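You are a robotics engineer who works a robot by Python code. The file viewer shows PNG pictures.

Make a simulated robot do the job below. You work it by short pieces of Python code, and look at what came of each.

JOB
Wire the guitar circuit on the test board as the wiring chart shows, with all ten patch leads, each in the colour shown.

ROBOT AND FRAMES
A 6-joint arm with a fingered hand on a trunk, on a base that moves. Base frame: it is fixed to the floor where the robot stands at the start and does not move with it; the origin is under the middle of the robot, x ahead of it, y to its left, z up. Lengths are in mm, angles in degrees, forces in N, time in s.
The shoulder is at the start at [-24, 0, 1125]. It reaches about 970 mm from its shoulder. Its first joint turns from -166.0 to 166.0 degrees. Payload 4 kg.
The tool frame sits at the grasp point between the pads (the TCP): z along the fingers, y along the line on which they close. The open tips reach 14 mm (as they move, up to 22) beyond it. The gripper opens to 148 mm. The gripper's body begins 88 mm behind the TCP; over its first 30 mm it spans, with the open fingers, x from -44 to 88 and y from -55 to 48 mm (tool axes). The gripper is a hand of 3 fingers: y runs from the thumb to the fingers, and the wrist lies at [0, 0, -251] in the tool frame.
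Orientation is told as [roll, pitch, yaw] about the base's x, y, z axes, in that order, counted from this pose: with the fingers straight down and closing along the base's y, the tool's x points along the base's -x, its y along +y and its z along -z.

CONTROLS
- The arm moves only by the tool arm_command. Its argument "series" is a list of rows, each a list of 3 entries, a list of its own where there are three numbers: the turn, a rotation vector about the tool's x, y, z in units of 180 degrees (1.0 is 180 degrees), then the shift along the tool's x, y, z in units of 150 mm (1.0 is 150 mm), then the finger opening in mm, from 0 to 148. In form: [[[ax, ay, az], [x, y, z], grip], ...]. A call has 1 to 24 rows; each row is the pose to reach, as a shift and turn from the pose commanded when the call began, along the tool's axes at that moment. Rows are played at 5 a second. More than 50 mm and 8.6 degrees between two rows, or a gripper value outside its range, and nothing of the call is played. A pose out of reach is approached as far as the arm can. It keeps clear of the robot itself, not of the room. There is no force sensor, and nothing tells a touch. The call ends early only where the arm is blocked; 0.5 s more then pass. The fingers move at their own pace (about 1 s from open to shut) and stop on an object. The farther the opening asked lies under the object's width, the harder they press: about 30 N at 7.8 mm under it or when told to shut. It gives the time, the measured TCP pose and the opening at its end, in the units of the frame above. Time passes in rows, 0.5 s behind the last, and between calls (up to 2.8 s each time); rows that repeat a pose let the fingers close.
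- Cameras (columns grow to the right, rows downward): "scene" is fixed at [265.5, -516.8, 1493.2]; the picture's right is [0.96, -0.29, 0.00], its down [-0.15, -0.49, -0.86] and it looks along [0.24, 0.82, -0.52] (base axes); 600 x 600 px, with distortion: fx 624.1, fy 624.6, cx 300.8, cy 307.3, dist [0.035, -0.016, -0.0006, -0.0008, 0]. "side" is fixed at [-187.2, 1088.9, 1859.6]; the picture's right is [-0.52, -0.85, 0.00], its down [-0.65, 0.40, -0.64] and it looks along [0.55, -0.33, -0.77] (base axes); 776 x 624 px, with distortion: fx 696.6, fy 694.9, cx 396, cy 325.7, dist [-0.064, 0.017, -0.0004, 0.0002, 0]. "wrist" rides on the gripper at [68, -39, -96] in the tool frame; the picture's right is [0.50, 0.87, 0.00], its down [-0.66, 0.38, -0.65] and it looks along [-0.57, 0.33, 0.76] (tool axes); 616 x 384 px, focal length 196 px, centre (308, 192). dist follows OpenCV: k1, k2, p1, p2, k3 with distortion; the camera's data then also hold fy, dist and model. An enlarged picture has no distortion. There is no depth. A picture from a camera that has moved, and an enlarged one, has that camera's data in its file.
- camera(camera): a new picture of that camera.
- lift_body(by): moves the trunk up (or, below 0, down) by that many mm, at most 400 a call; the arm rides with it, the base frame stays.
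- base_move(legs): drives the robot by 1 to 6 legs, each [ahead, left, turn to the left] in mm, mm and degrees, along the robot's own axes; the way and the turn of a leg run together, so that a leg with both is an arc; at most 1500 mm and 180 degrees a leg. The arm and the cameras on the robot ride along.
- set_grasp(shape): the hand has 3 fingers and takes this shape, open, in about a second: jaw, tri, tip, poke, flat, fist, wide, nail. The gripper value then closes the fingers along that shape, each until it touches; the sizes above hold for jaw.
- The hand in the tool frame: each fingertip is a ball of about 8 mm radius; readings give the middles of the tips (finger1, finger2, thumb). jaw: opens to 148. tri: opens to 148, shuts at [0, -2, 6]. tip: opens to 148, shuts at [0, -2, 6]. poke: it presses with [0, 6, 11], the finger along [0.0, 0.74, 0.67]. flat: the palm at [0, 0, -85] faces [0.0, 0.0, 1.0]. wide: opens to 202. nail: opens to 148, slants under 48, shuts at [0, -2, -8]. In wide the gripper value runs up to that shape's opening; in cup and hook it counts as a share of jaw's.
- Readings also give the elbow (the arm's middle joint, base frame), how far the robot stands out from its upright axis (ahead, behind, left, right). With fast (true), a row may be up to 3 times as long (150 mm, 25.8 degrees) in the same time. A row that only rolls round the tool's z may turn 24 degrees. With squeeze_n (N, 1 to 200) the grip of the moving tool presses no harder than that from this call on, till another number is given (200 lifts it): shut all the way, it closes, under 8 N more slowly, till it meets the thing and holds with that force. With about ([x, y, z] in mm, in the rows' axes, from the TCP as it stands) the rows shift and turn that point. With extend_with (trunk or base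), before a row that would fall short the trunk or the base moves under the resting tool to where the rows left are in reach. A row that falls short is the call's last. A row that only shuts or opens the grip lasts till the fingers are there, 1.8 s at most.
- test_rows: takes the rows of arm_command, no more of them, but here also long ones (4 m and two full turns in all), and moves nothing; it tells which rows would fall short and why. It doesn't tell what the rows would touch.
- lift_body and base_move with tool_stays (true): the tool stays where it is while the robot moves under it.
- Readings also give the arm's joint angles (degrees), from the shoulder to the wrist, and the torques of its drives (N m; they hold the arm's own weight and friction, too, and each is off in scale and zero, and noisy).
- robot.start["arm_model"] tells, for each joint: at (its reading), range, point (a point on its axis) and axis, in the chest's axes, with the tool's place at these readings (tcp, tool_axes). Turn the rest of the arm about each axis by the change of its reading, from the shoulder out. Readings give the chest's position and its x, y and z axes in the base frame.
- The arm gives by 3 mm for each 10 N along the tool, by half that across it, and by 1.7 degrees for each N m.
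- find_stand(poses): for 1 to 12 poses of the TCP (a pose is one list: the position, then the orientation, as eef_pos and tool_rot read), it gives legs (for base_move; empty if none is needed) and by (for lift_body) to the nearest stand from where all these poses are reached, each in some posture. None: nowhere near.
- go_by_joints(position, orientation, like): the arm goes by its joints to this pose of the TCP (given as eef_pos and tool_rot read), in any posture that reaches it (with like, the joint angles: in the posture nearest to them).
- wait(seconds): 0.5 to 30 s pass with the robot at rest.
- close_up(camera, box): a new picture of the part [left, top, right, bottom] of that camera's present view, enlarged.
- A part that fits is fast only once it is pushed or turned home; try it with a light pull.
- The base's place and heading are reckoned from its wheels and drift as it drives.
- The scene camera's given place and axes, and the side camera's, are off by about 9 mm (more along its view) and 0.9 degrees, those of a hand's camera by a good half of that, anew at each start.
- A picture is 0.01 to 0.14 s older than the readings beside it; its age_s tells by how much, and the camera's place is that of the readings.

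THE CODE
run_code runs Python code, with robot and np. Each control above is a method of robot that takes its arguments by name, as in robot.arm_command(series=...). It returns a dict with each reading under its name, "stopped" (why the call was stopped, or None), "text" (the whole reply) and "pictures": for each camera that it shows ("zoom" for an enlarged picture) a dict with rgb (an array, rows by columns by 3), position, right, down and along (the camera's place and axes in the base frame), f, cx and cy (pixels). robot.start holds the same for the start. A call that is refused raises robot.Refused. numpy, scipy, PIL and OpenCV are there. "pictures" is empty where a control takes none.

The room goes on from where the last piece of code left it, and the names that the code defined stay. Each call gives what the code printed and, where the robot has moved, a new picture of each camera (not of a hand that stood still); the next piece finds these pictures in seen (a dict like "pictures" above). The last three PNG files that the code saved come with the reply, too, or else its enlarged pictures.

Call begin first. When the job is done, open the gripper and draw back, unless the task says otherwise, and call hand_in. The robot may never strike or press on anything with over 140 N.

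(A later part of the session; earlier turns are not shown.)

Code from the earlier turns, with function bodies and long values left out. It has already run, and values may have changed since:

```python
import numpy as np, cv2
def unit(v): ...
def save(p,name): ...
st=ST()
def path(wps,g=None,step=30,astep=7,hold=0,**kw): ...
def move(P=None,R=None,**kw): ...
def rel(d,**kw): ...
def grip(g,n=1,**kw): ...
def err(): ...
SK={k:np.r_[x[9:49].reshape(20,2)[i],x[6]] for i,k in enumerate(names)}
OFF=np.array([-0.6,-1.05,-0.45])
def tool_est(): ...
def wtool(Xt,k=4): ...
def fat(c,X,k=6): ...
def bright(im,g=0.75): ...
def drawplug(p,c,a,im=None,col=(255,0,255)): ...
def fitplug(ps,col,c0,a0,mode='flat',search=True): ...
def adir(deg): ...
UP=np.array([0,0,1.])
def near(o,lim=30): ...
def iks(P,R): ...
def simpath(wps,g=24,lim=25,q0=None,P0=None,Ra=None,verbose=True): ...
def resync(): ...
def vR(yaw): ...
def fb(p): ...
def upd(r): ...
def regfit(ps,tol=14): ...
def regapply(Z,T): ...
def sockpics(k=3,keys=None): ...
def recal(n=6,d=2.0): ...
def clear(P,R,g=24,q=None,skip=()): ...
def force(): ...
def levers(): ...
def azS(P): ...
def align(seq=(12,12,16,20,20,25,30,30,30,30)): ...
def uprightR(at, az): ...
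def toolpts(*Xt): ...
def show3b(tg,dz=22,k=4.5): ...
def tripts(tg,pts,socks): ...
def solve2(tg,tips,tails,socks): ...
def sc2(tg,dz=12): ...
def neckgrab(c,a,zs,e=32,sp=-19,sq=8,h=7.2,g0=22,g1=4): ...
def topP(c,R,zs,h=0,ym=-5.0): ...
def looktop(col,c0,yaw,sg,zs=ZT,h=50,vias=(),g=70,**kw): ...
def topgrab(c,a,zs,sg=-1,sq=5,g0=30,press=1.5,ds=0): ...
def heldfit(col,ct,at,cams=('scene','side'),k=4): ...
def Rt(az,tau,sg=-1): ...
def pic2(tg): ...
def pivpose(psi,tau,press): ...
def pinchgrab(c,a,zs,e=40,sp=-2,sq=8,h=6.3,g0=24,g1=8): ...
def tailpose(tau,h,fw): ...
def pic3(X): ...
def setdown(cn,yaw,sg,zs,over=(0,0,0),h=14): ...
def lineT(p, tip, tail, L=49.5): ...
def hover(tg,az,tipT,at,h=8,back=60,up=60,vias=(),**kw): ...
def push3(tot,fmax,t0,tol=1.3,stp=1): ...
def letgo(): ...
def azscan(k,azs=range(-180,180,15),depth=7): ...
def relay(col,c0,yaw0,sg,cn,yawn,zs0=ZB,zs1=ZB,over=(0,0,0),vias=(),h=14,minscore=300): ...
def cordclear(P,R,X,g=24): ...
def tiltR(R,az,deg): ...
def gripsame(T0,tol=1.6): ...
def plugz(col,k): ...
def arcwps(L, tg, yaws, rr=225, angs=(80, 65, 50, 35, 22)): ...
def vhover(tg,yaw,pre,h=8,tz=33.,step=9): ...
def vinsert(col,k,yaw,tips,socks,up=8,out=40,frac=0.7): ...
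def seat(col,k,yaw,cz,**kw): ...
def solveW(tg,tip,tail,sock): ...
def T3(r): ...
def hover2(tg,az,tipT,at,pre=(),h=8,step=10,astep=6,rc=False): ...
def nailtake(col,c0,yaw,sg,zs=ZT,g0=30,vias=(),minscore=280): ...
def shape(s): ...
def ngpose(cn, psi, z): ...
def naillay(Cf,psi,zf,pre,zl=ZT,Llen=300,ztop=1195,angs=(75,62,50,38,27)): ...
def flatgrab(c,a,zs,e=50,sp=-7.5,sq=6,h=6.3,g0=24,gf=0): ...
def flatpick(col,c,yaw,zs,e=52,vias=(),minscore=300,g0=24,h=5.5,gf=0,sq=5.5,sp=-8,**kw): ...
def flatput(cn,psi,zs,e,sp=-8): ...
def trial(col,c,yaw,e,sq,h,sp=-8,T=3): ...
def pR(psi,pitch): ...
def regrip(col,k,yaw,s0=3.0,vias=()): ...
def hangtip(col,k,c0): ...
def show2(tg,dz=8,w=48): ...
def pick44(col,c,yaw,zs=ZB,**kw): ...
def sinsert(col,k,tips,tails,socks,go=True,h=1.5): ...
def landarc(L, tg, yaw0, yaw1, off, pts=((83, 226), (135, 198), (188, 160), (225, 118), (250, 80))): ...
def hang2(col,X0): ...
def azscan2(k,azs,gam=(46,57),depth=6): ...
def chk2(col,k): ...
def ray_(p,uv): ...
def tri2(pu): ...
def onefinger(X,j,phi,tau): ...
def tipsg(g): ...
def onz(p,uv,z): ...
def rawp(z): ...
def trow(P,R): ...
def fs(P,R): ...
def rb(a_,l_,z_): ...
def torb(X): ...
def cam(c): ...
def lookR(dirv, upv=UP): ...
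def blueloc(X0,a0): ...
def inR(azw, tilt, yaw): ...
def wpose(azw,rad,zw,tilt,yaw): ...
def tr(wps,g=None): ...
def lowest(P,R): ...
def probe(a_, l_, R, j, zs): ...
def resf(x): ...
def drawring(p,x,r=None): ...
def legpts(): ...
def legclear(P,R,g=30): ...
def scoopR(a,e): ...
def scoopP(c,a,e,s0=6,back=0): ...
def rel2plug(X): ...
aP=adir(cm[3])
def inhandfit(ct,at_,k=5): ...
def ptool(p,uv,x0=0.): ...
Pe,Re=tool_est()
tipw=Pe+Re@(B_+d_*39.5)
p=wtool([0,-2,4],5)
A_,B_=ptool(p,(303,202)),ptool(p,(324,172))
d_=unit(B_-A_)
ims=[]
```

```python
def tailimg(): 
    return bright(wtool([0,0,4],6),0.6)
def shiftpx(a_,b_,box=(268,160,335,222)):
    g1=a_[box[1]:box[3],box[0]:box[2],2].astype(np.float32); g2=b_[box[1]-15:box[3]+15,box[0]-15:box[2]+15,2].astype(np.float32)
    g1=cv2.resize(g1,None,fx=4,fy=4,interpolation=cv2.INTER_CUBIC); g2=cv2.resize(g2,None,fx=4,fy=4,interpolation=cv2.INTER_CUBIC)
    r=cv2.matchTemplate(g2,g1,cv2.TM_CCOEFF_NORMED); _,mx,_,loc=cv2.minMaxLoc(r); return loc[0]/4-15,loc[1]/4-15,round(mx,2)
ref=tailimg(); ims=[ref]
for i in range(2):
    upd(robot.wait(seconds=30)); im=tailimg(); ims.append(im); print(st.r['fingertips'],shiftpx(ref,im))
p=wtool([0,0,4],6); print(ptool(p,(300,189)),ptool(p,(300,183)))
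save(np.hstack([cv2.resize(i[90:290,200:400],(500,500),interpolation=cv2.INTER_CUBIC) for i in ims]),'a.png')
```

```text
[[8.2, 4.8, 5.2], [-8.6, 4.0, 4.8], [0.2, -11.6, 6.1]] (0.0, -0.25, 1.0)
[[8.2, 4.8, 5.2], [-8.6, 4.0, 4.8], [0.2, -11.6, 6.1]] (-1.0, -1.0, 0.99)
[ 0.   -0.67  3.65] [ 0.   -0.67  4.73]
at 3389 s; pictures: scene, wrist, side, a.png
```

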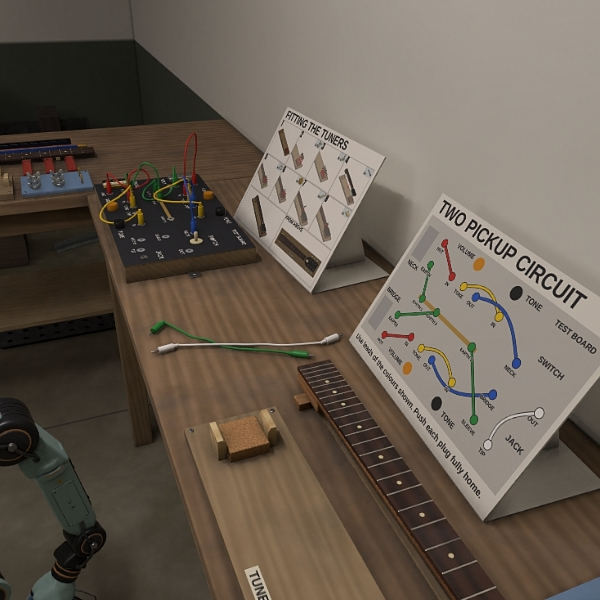

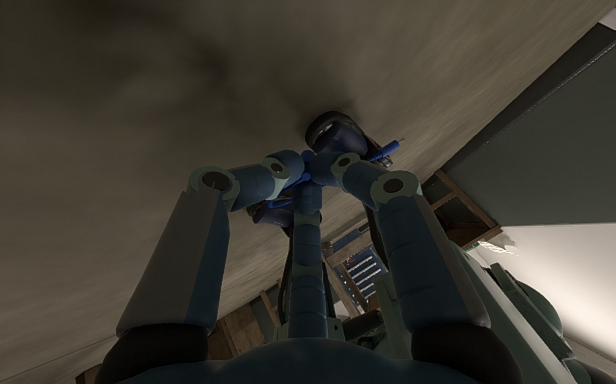

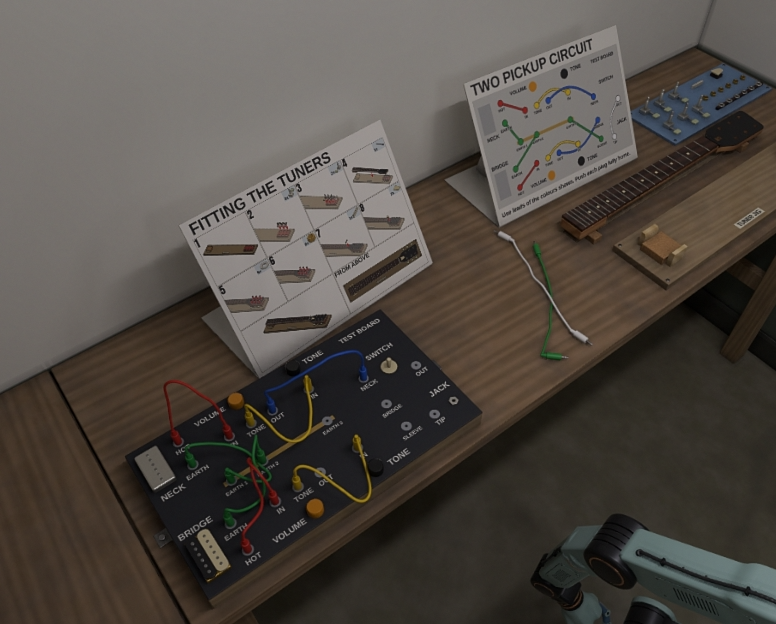

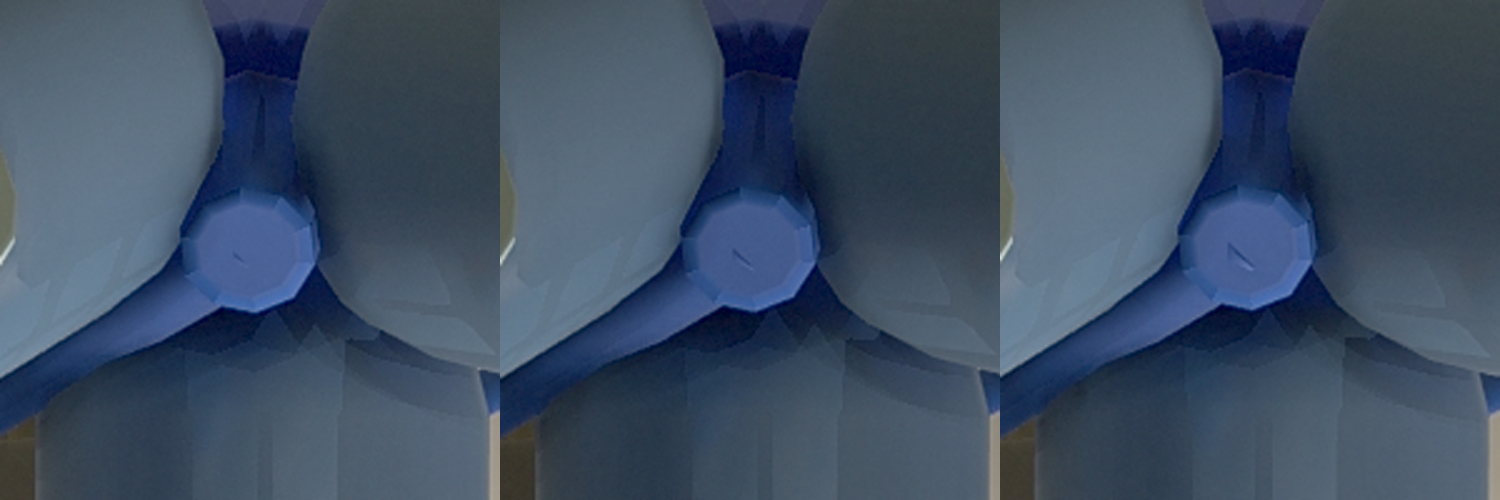

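```python
def rayT(p,uv):
    Pe,Re=tool_est(); o,d=ray_(p,uv); return Re.T@(o-Pe),Re.T@d
def plugT(p,tail,front,x0=0.6,Lb=36.):
    A_=ptool(p,tail,x0); o,d=rayT(p,front); b=(A_-o)@d; h2=np.linalg.norm(A_-o)**2-b*b
    X=o+d*(b+np.sqrt(max(Lb*Lb-h2,0))); return A_,unit(X-A_)
p=wtool([0,0,4],6); A_,atT=plugT(p,(299,189),(309,72)); print(A_,atT,'world',st.Rc@atT)
Pe,Re=tool_est(); c,a,s=fitplug([p],'blue',Pe+Re@(A_+atT*23),Re@atT,'free',search=False); print(Re.T@(c-Pe),Re.T@a,s)
save(np.hstack([drawplug(p,Pe+Re@(A_+atT*23),Re@atT),drawplug(p,c,a)]),'a.png')
tipT_=A_+atT*49.5
for azw,tilt in [(31,20),(31,15),(45,20),(60,22),(75,22),(60,28)]:
    R=inR(azw,tilt,135); aw=R@atT; P=rb(205,-122,91)-R@tipT_
    print(azw,tilt,'steep %.0f'%np.degrees(np.arcsin(-aw[2])),legclear(P,R,10),[q.round() for q in iks(P,R)],torb(P).round())
```

```text
[ 0.6  -1.15  2.62] [-0.15  0.13  0.98] world [-0.7  -0.27 -0.66]
[-13.5    5.52  23.39] [0.42 0.14 0.9 ] 128.53424856109677
31 20 steep 60 (41, 'body-128') [array([ 16.,  92.,   0.,  81., -10.,  13., 158.])] [ 229. -127.  137.]
31 15 steep 65 (23, 'body-251') [array([ 17.,  91.,   0.,  87., -11.,   3., 158.])] [ 225. -127.  139.]
45 20 steep 61 (39, 'body-128') [array([ 13.,  92.,   0.,  83., 145., -11.,   7.])] [ 228. -122.  137.]
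60 22 steep 61 (38, 'body-251') [array([   9.,   92.,    0.,   84.,  -58.,   14., -146.]), array([  9.,  92.,   0.,  84., 122., -14.,  34.])] [ 228. -117.  137.]
75 22 steep 64 (22, 'body-251') [array([   7.,   92.,    0.,   87.,  -88.,   16., -112.]), array([  7.,  92.,   0.,  87.,  92., -16.,  68.])] [ 225. -113.  138.]
60 28 steep 56 (55, 'body-128') [array([   7.,   94.,    0.,   77.,  -42.,   23., -160.]), array([  7.,  94.,   0.,  77., 138., -23.,  20.])] [ 232. -115.  135.]
at 3389 s; pictures: a.png
```

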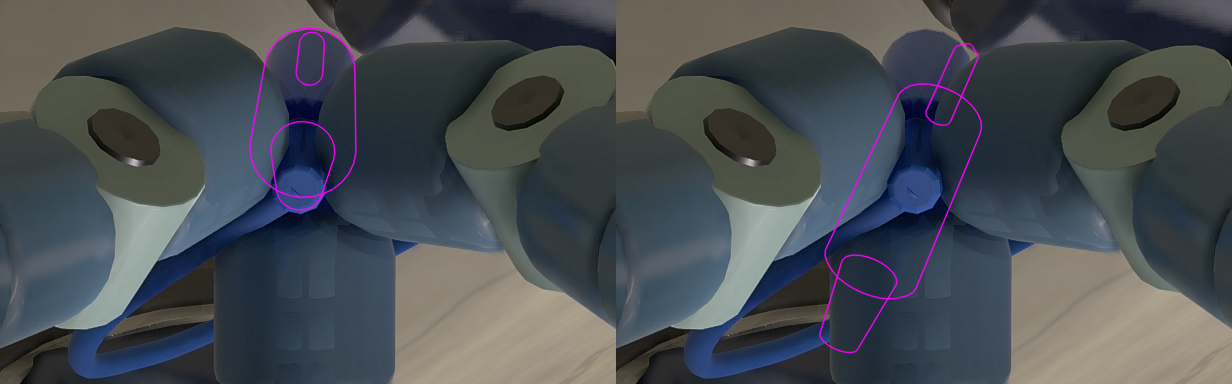

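```python
R=inR(31,20,133); aw=R@atT; Xp=rb(207,-122,90.5)
Pcur=st.Pc+OFF+st.Rc@tipT_; print('tip now',torb(Pcur))
W=[(st.Pc+UP*12,st.Rc),(Xp+UP*14-inR(31,30,130)@tipT_-OFF,inR(31,30,130)),(Xp+UP*10-R@tipT_-OFF,R)]
ok,q,w,qs=simpath(W,10); assert ok; print(tr(W,0))
path(W,step=4,astep=2.5,hold=2); print(st.r['fingertips'],st.q); recal(4,1.0)
ref=tailimg(); ims=[ref]
move(Xp+UP*1.5-R@tipT_-OFF,R,step=2,hold=2)
grip(0,3,squeeze_n=2); t0=force(); L=levers()
for i in range(7):
    rel(aw*1.0,step=1,hold=2); im=tailimg(); print(i,(err()[0]-OFF).round(1),round(((force()-t0)/L)[0],1),st.r['fingertips'],shiftpx(ref,im))
    if i in(3,6): ims.append(im)
save(np.hstack(ims),'a.png')
```

```text
tip now [ 182.86 -117.95   87.83]
  ok end q [ 16.13  90.36   0.    82.97 -10.    12.41 160.3 ] {}
every row is in reach
[[7.7, 6.3, 5.2], [-6.2, 3.4, 4.9], [0.1, -10.3, 6.2]] [ 16.2  90.    0.   83.7  -9.5  12.  159.9]
recal [ 0.   -0.59  1.64] [0.46 0.33 0.34] [ 0.09  0.08 -0.29] [0. 0. 0.]
0 [0.3 1.6 1.1] 1.5 [[8.1, 6.2, 5.3], [-7.4, 3.1, 4.5], [0.1, -10.3, 6.2]] (2.25, -4.0, 0.93)
1 [0.6 1.4 1.7] 7.4 [[8.1, 6.2, 5.3], [-7.4, 3.1, 4.5], [0.1, -10.3, 6.2]] (2.0, -2.5, 0.93)
2 [2.  1.7 0.7] 11.9 [[8.1, 6.2, 5.3], [-7.4, 3.1, 4.5], [0.1, -10.3, 6.2]] (1.75, -2.0, 0.93)
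3 [2.2 2.1 1.5] 14.0 [[8.1, 6.2, 5.3], [-7.4, 3.1, 4.5], [0.1, -10.3, 6.2]] (1.0, -0.5, 0.93)
4 [3.  3.6 3.5] 17.7 [[6.3, 6.0, 6.1], [-7.4, 3.1, 4.5], [0.1, -10.3, 6.2]] (-0.75, 0.5, 0.93)
5 [3.  3.5 4.3] 21.1 [[6.3, 6.0, 6.1], [-7.4, 3.1, 4.5], [0.1, -10.3, 6.2]] (-0.25, 2.0, 0.94)
6 [4.  3.8 4.7] 25.7 [[6.3, 6.0, 6.1], [-7.4, 3.1, 4.5], [0.1, -10.3, 6.2]] (-1.5, 2.25, 0.93)
at 3402 s; pictures: scene, wrist, side, a.png
```

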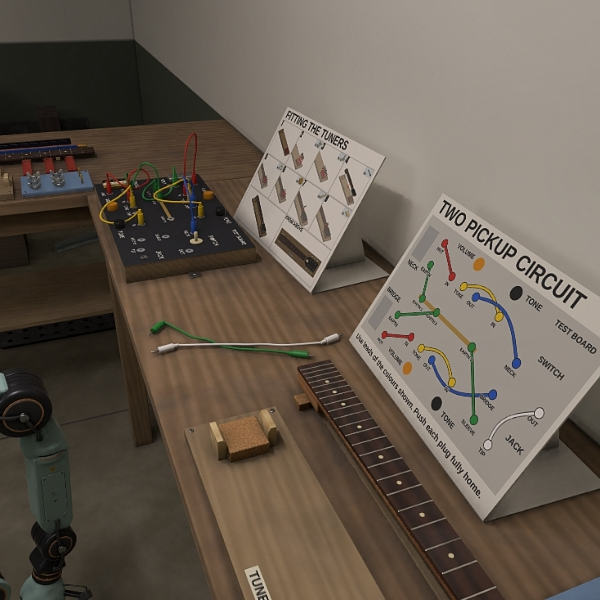

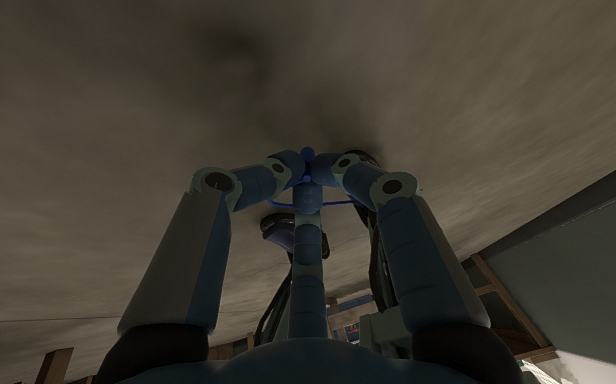

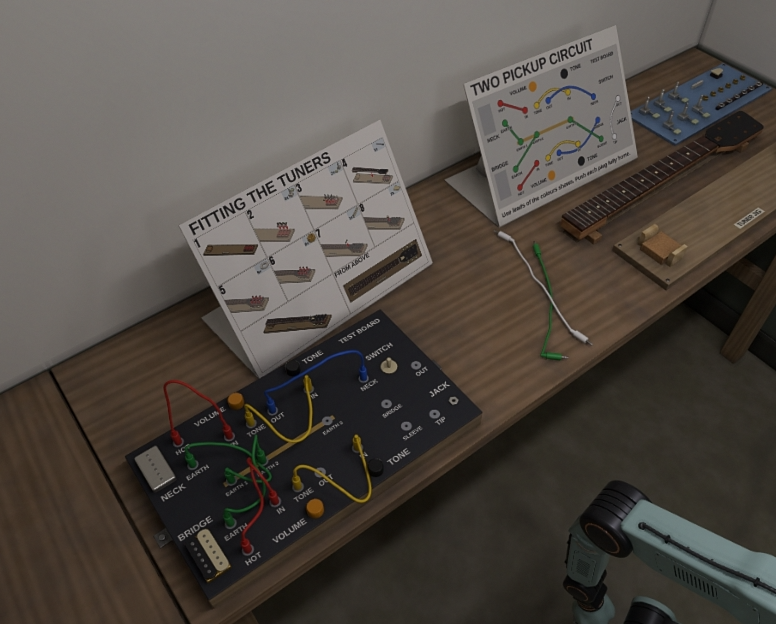

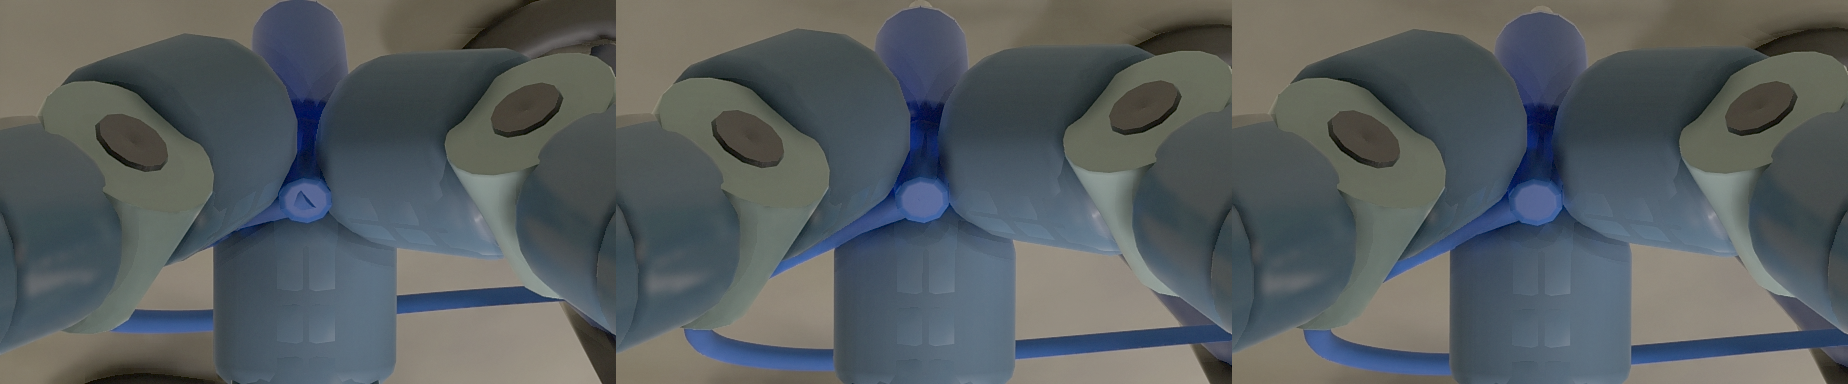

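```python
def Fz(): return ((force()-t0)/L)[0]
rel(-aw*3,step=1.5,hold=2); print('eased',round(Fz(),1),(err()[0]-OFF).round(1),st.r['fingertips'])
ims=[]
grip(7,3,squeeze_n=6); print('g7',round(Fz(),1),(err()[0]-OFF).round(1),st.r['fingertips']); ims.append(tailimg())
for i in range(8):
    if np.linalg.norm(err()[0]-OFF)>3.6 and Fz()>7: break
    rel(aw*1.0,step=1,hold=2); print(i,round(Fz(),1),(err()[0]-OFF).round(1),st.r['fingertips'])
ims.append(tailimg()); save(np.hstack(ims),'a.png')
```

```text
eased 16.1 [2.  3.1 2.8] [[6.3, 6.0, 6.1], [-7.4, 3.1, 4.5], [0.1, -10.3, 6.2]]
g7 10.0 [-0.1  2.6  1.5] [[9.7, 7.6, 6.3], [-10.6, 6.1, 6.3], [0.4, -10.8, 5.4]]
0 0.5 [-1.   0.9 -0.5] [[11.8, 5.9, 7.3], [-10.6, 6.1, 6.3], [0.0, -12.1, 6.7]]
1 -1.1 [ 1.3  1.2 -0.4] [[10.4, 7.7, 5.4], [-10.6, 6.1, 6.3], [0.5, -11.6, 5.8]]
2 -0.2 [ 0.4 -0.3 -1.4] [[10.2, 5.2, 6.0], [-10.2, 4.9, 5.0], [0.7, -12.2, 5.2]]
3 0.7 [ 1.1 -0.1 -0.9] [[10.2, 5.2, 6.0], [-10.4, 5.2, 5.2], [0.7, -12.2, 5.2]]
4 6.0 [ 0.8 -0.2  0.5] [[9.4, 6.0, 4.3], [-9.5, 4.4, 5.0], [0.7, -12.2, 5.2]]
5 8.5 [ 1.2 -0.3  1.2] [[9.4, 6.0, 4.3], [-9.5, 4.4, 5.0], [0.7, -12.2, 5.2]]
6 11.8 [0.8 1.1 2.4] [[9.4, 6.0, 4.3], [-9.5, 4.4, 5.0], [0.7, -12.2, 5.2]]
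7 14.2 [0.9 1.6 3. ] [[9.4, 6.0, 4.3], [-9.5, 4.4, 5.0], [0.7, -12.2, 5.2]]
at 3411 s; pictures: scene, wrist, side, a.png
```

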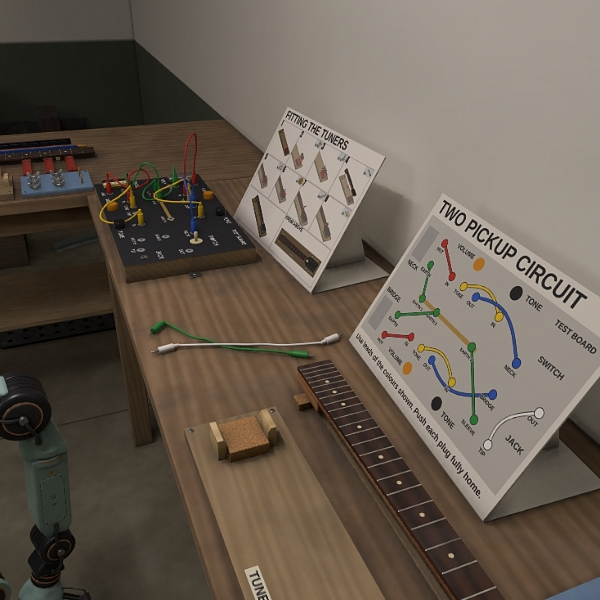

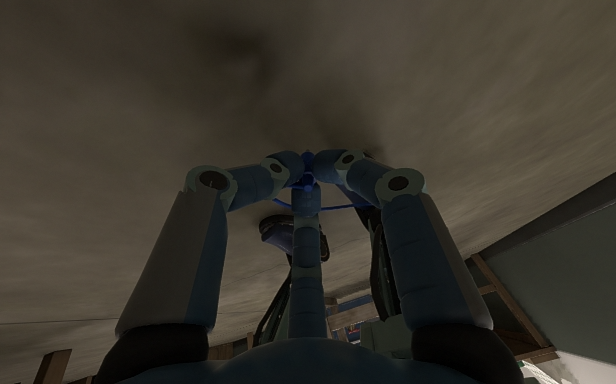

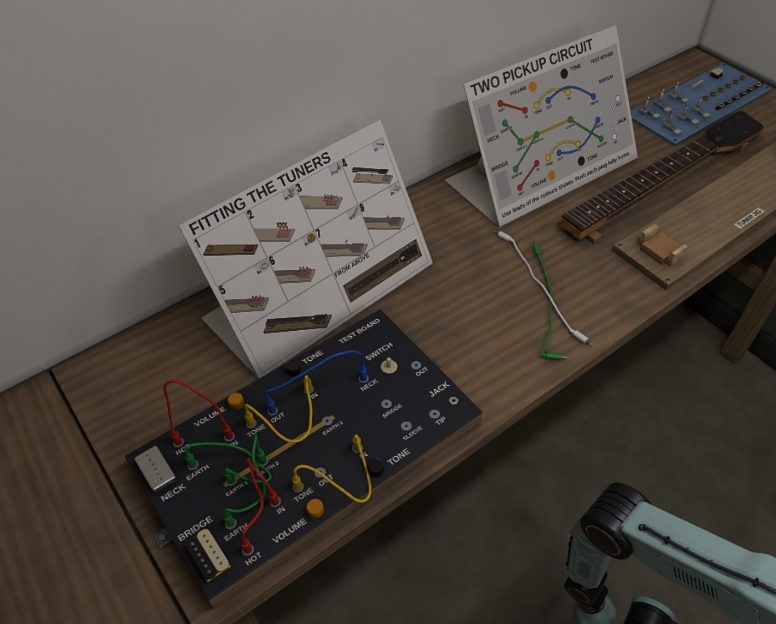

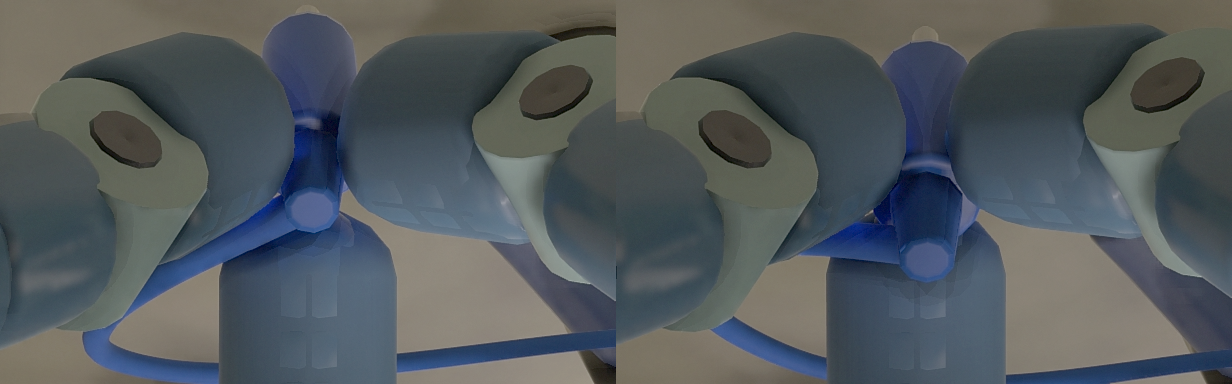

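```python
grip(12,4,squeeze_n=6); print('g12',round(Fz(),1),(err()[0]-OFF).round(1),st.r['fingertips']); ims=[tailimg()]
for i in range(4):
    rel(aw*1.0,step=1,hold=2); print(i,round(Fz(),1),(err()[0]-OFF).round(1),st.r['fingertips'])
    if Fz()>9: break
ims.append(tailimg())
save(np.hstack(ims),'a.png')
```

```text
g12 -3.3 [ 0.8 -0.3 -1.6] [[11.3, 7.1, 5.9], [-11.9, 6.9, 5.9], [-0.2, -13.7, 6.1]]
0 -3.0 [ 0.9  0.2 -1.2] [[11.3, 7.1, 5.9], [-11.9, 6.9, 5.9], [-0.2, -13.7, 6.1]]
1 -2.7 [-1.  -0.1 -1.2] [[11.3, 7.1, 5.9], [-11.9, 6.9, 5.9], [-0.2, -13.7, 6.1]]
2 -3.2 [ 0.2  0.8 -1.7] [[11.3, 7.1, 5.9], [-11.9, 6.9, 5.9], [-0.2, -13.7, 6.1]]
3 -2.0 [ 0.1  0.3 -1.3] [[11.3, 7.1, 5.9], [-11.9, 6.9, 5.9], [-0.2, -13.7, 6.1]]
at 3415 s; pictures: scene, wrist, side, a.png
```

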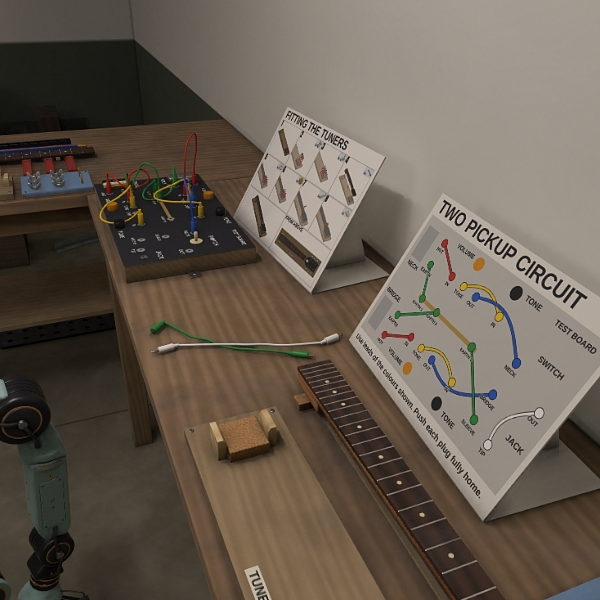

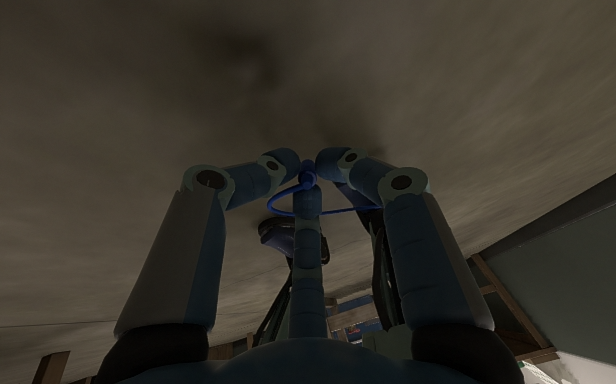

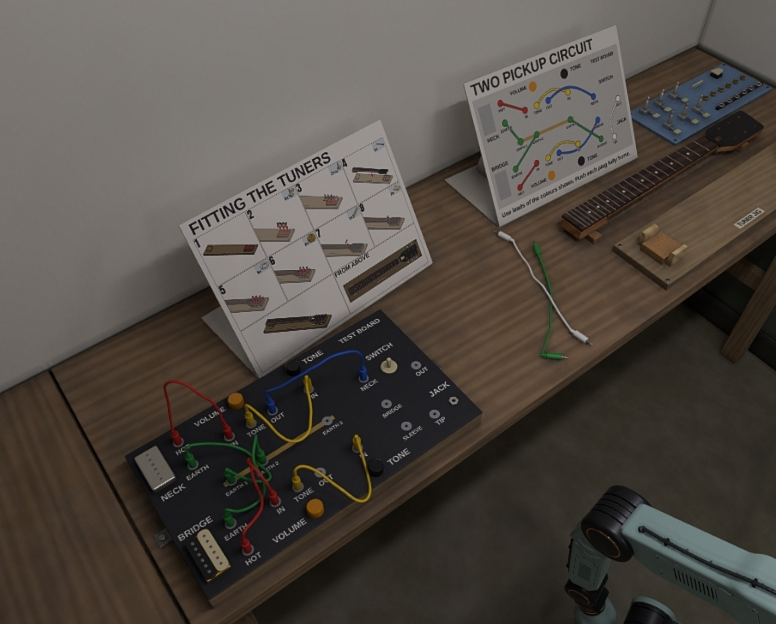

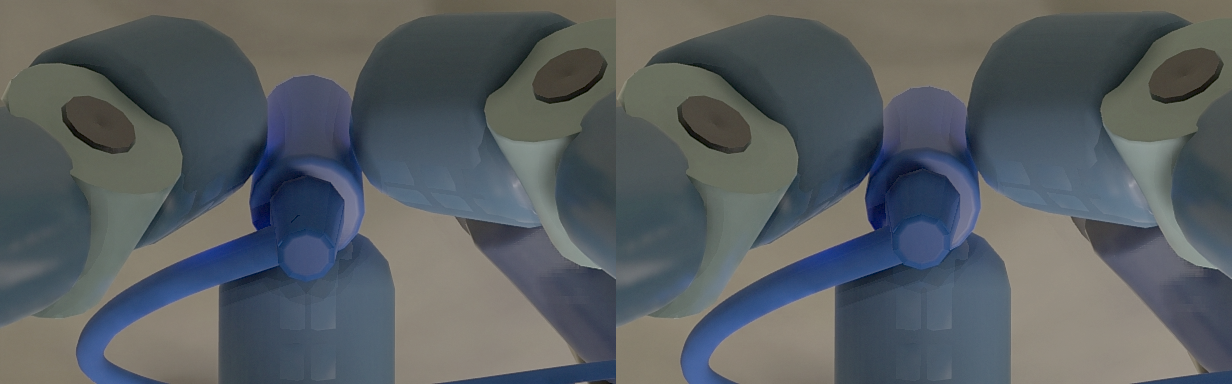

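```python
grip(0,6,squeeze_n=6); print(st.r['fingertips'],st.r['finger_gap']); ims=[tailimg()]
rel(UP*6,step=1.5,hold=2); grip(0,4,squeeze_n=10); print(st.r['fingertips'],st.r['finger_gap']); ims.append(tailimg())
print(align((12,16,20))); ims.append(tailimg())
save(np.hstack(ims),'a.png')
```

```text
[[10.0, 6.6, 6.1], [-10.5, 6.2, 5.6], [0.2, -12.6, 5.5]] 8.2
[[10.0, 6.6, 6.1], [-9.7, 5.7, 5.9], [-0.6, -10.8, 5.6]] 8.3
aligned [[10.4, 5.6, 6.3], [-9.7, 5.4, 4.9], [-0.3, -10.4, 5.1]] 7.5
True
at 3424 s; pictures: scene, wrist, side, a.png
```

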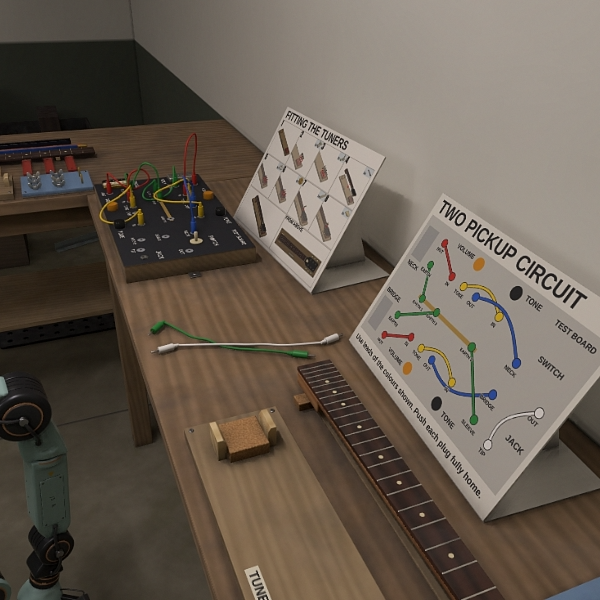

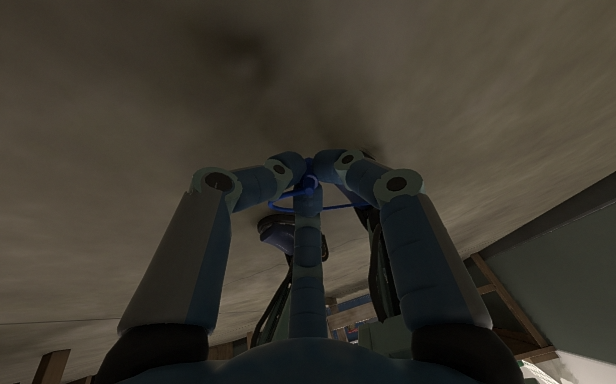

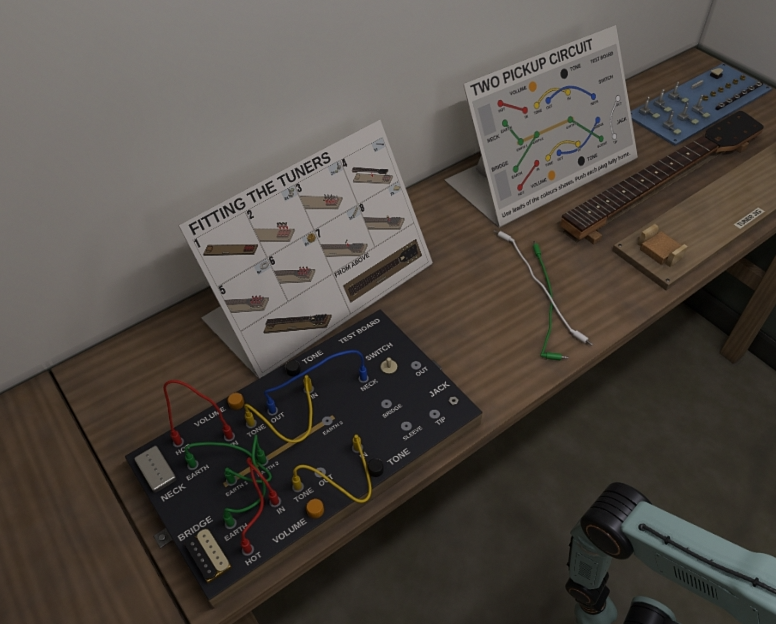

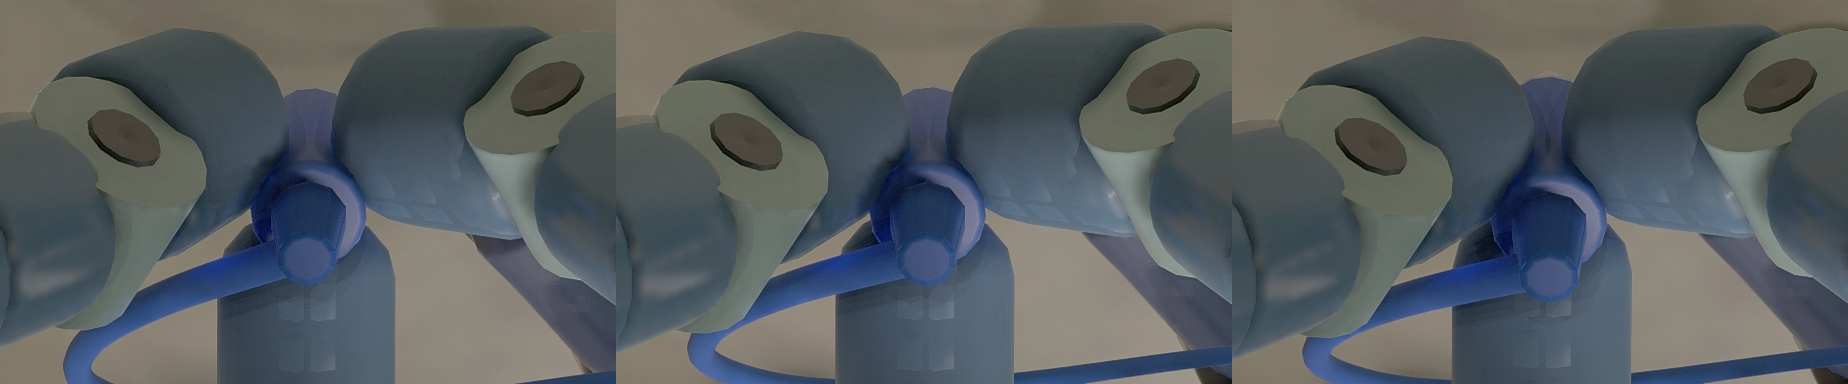

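```python
print(align((25,30,30,30))); ims=[tailimg()]
W=[(rb(240,-130,175),inR(20,24,-225)),(rb(240,-175,230),inR(0,26,-220)),(rb(225,-225,300),inR(-15,26,-210)),(rb(200,-255,380),inR(-25,25,-200)),(rb(185,-280,470),inR(-30,24,-190))]
ok,q,w,qs=simpath(W,10); assert ok; print([legclear(P,R,10) for P,R in W],tr(W,0))
path(W,step=6,astep=2.5,hold=5); print(st.r['stopped'],st.r['fingertips'],st.q); ims.append(tailimg())
save(np.hstack(ims),'a.png')
```

```text
aligned [[9.7, 6.3, 4.3], [-8.5, 5.5, 5.6], [0.4, -8.6, 5.0]] 8.1
True
  ok end q [ 52.93  48.67   0.   110.82  21.58  38.41  54.93] {}
[(42, 'body-128'), (15, 'f1'), (47, 'f1'), (74, 'tip2'), (118, 'tip2')] every row is in reach
None [[9.7, 6.3, 4.3], [-8.7, 5.3, 4.7], [0.4, -8.6, 5.0]] [ 52.8  48.5   0.  111.3  21.6  37.8  54.8]
at 3446 s; pictures: scene, wrist, side, a.png
```

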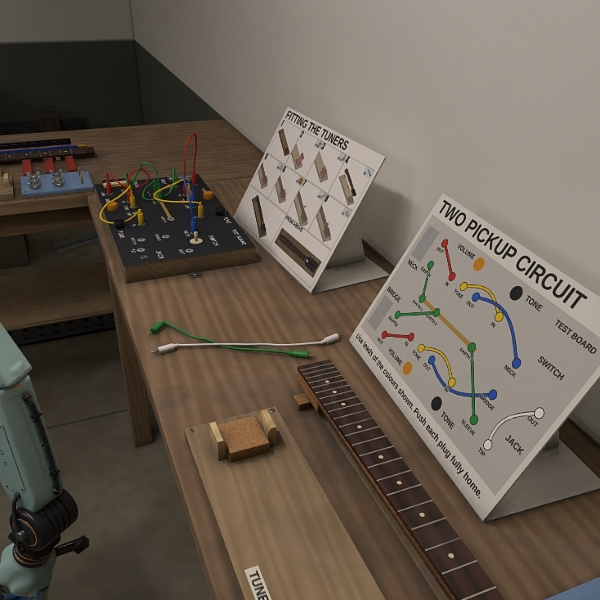

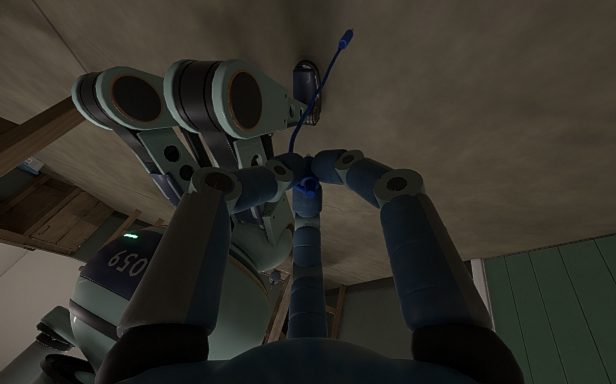

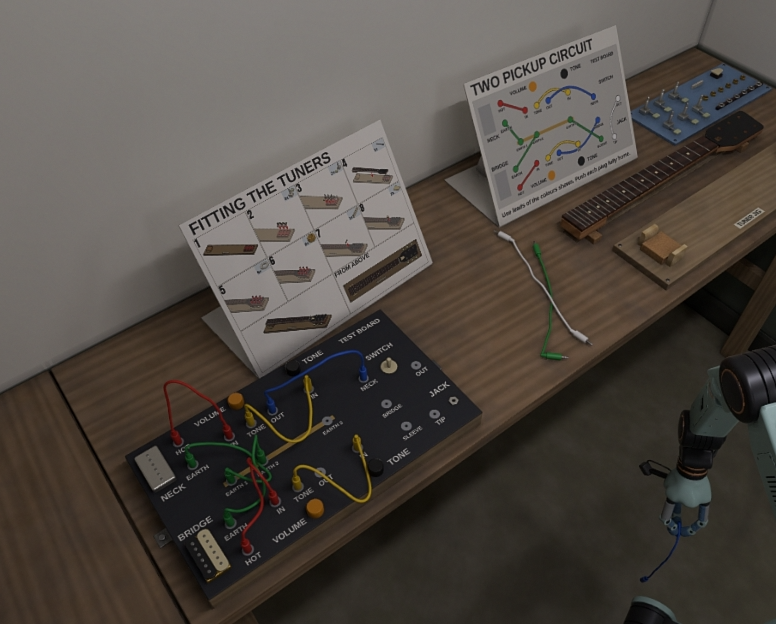

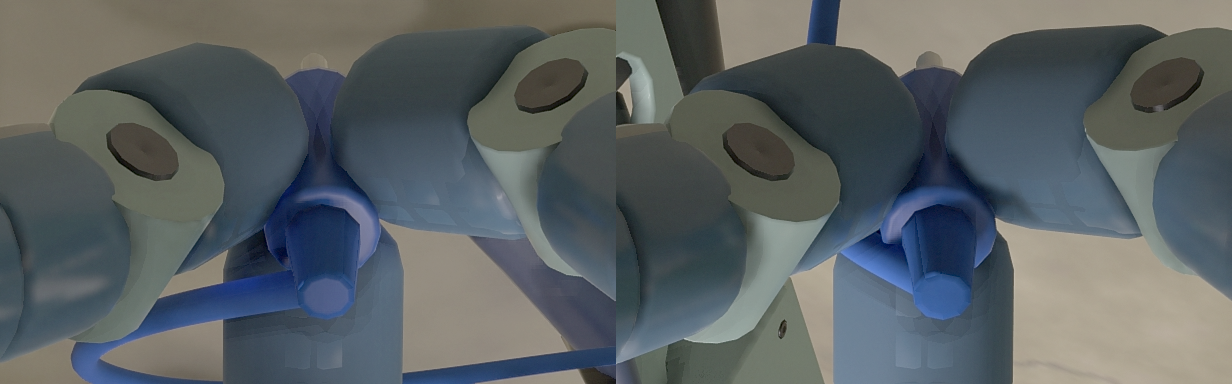

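```python
W=[(np.array([30,270,620.]),inR(-28,20,-170)),(np.array([50,280,780.]),inR(-25,10,-135)),(np.array([60,300,950.]),vR(-100))]
ok,q,w,qs=simpath(W,10); assert ok; print(tr(W,0))
path(W,step=14,astep=3,hold=4); print(st.r['stopped'],st.r['fingertips'],st.q)
for d_ in (133,132):
    r_=robot.lift_body(by=d_); upd(r_); resync(); print(r_['stopped'],st.P,st.r['chest position'],st.r['trunk travel left (down, up)'],st.r['fingertips'])
save(tailimg(),'a.png')
```

```text
ok end q [ 61.34  -8.43   0.   101.51  12.5   80.29 -23.25] {}
every row is in reach
None [[9.7, 6.3, 4.3], [-8.7, 5.3, 4.7], [0.4, -8.6, 5.0]] [ 61.3  -8.5   0.  101.7  12.6  80.5 -23.2]
None [  58.73  302.1  1081.5 ] [-345.9   402.49  995.3 ] [-139.0, 178.0] [[9.7, 6.3, 4.3], [-8.7, 5.3, 4.7], [0.4, -8.6, 5.0]]
None [  58.23  300.5  1212.5 ] [-337.7   404.87 1126.1 ] [-271.0, 46.0] [[9.7, 6.3, 4.3], [-8.7, 5.3, 4.7], [0.4, -8.6, 5.0]]
at 3463 s; pictures: scene, wrist, side, a.png
```

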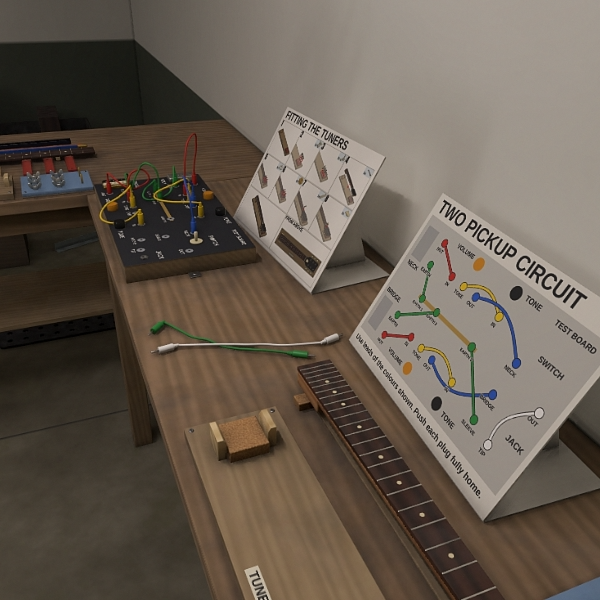

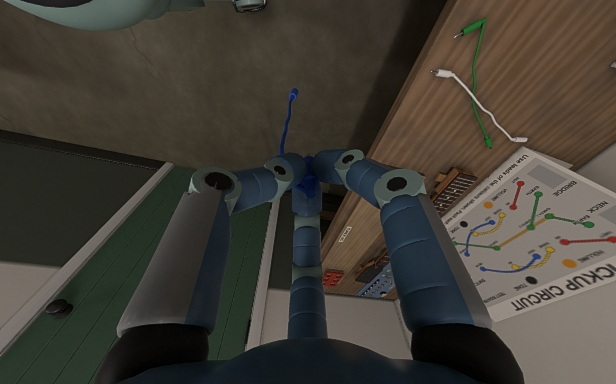

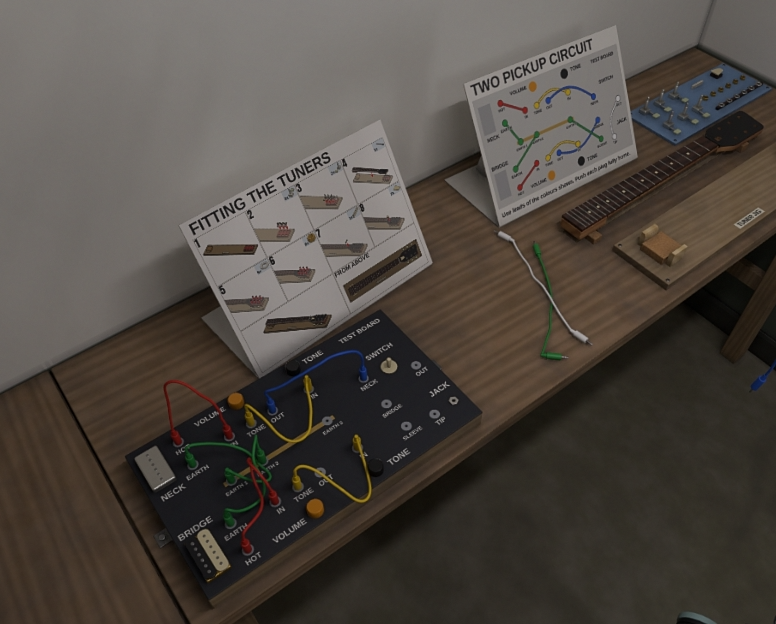

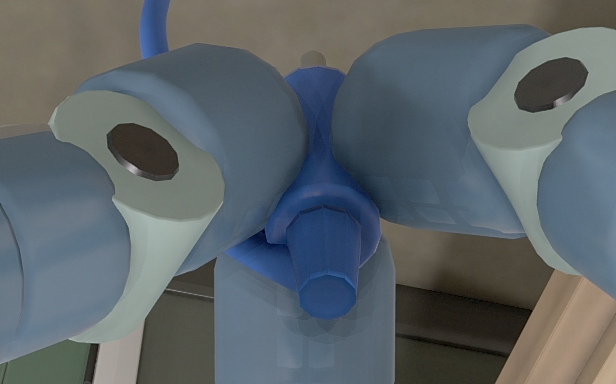

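```python
for d_ in (100,100,80,54):
    r_=robot.base_move(legs=[[d_,0,0]]); upd(r_); assert r_['stopped'] is None, r_['stopped']
resync(); print(st.r['robot x, y, heading'],st.P,st.r['fingertips'])
W=[(np.array([370,620,1225.]),vR(-100)),(np.array([360,730,1215.]),vR(-94))]
ok,q,w,qs=simpath(W,10); assert ok
path(W,step=12,astep=3,hold=10); recal(4,1.5)
ps=sockpics(4); print(len(ps)); Z,T=regfit(ps)
save(np.hstack([bright(p) for p in ps[:3]]),'a.png')
```

```text
[0.4, 598.6, 29.4] [ 349.11  464.4  1213.8 ] [[9.7, 6.3, 4.3], [-8.7, 5.3, 4.7], [0.4, -8.6, 5.0]]
  ok end q [ 9.86 -4.45  0.   97.53  1.36 79.21 23.39] {}
recal [1.18 0.13 0.33] [0.38 0.75 0.7 ] [0.11 0.09 0.1 ] [0. 0. 0.]
2
n 5 shift [-1.87  1.78  0.  ] deg 0.00 scale 0.9979 res [0.1 0.1 0.1 0.2 0. ]
at 3480 s; pictures: scene, wrist, side, a.png
```

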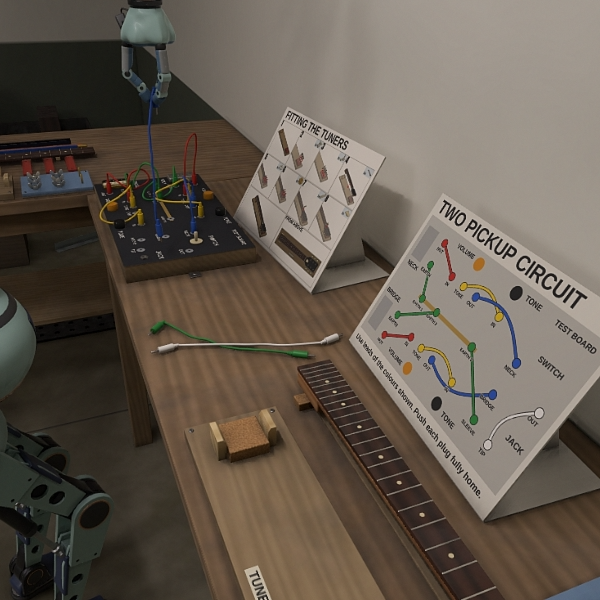

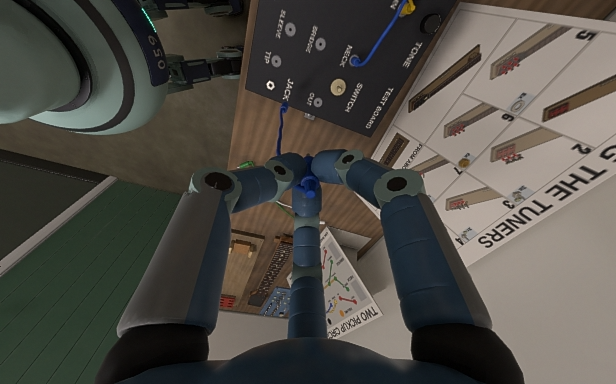

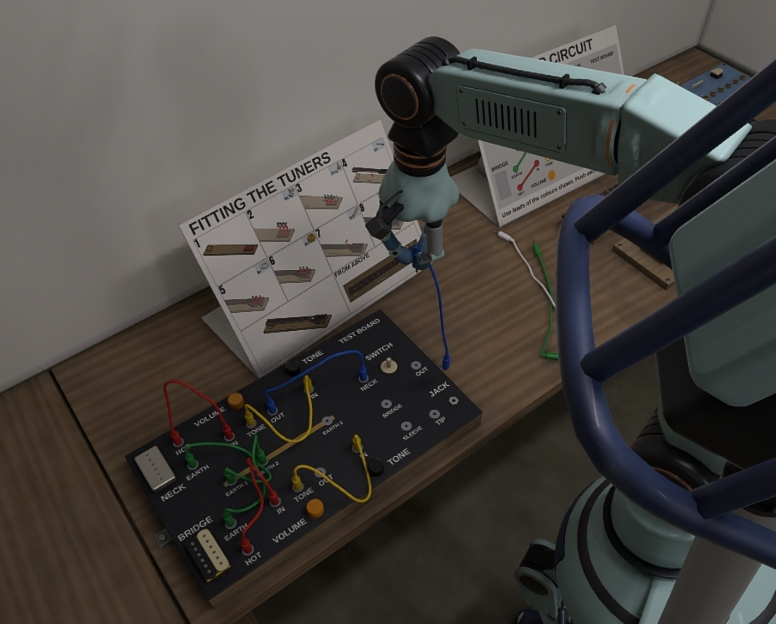

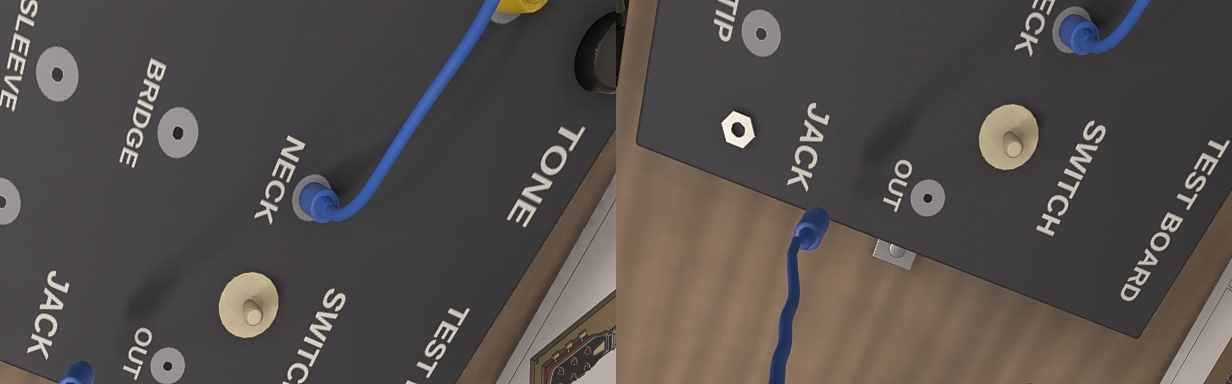

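```python
regapply(Z,T)
X0=st.P+adir(-124)*25+[0,0,-270+26]
c,a,s=hang2('blue',X0); off=c+a*26.5-st.P; print(off)
pp=[fb(fat('side',X0,4)),fb(fat('scene',X0,4))]; save(np.hstack([cv2.resize(drawplug(p,c,a),(500,450)) for p in pp]),'a.png')
YC=np.array([[301,974,940],[299,968,951],[295,957,951],[290,945,945],[280,936,938],[265,929,932],[250,922,928],[238,910,925],[236,895,923],[245,880,922],[262,872,924],[285,868,930],[312,864,938]],float)
YC=np.vstack([np.linspace(YC[i],YC[i+1],5) for i in range(len(YC)-1)])
tg=SK['bOUT']
for yw in range(-130,-59,10):
    print(yw,near(clear(tg+[0,0,20],vR(yw),10),25),near(clear(tg+[0,0,36],vR(yw),32),25),round(cordclear(tg+[0,0,20],vR(yw),YC,10)[0],1),round(cordclear(tg+[0,0,36],vR(yw),YC,32)[0],1))
```

```text
hang [348.96 722.71 956.73] [ 0.09  0.18 -0.98] 297
[  -6.74   -3.28 -284.22]
-130 {'plugs': (12.6, 'f2'), 'board': (15.8, 'f1'), 'knobs': (22.6, 'f2')} {'plugs': (13.6, 'tip2'), 'knobs': (22.6, 'tip2')} -0.8 1.1
-120 {'board': (15.8, 'f0'), 'plugs': (17.0, 'f2'), 'knobs': (22.7, 'f2')} {'plugs': (18.3, 'tip2'), 'knobs': (22.7, 'tip2')} -3.0 -1.0
-110 {'board': (15.8, 'f2'), 'plugs': (17.6, 'f0'), 'knobs': (23.3, 'f2')} {'plugs': (18.9, 'tip0'), 'knobs': (23.4, 'tip2')} -5.6 -3.7
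-100 {'plugs': (13.1, 'f0'), 'board': (15.8, 'f2'), 'knobs': (24.9, 'f2')} {'plugs': (14.2, 'tip0')} -8.4 -6.8
-90 {'plugs': (8.5, 'f0'), 'board': (15.8, 'f1')} {'plugs': (9.3, 'f0')} -8.7 -8.6
-80 {'plugs': (3.7, 'f0'), 'board': (15.8, 'f0')} {'plugs': (4.3, 'f0')} -5.5 -4.9
-70 {'plugs': (-0.7, 'f0'), 'board': (15.8, 'f0')} {'plugs': (-0.0, 'f0')} -1.3 -0.2
-60 {'plugs': (-3.0, 'f0'), 'board': (15.8, 'f1')} {'plugs': (-2.6, 'f0')} -6.2 -5.0
at 3485 s; pictures: scene, wrist, side, a.png
```

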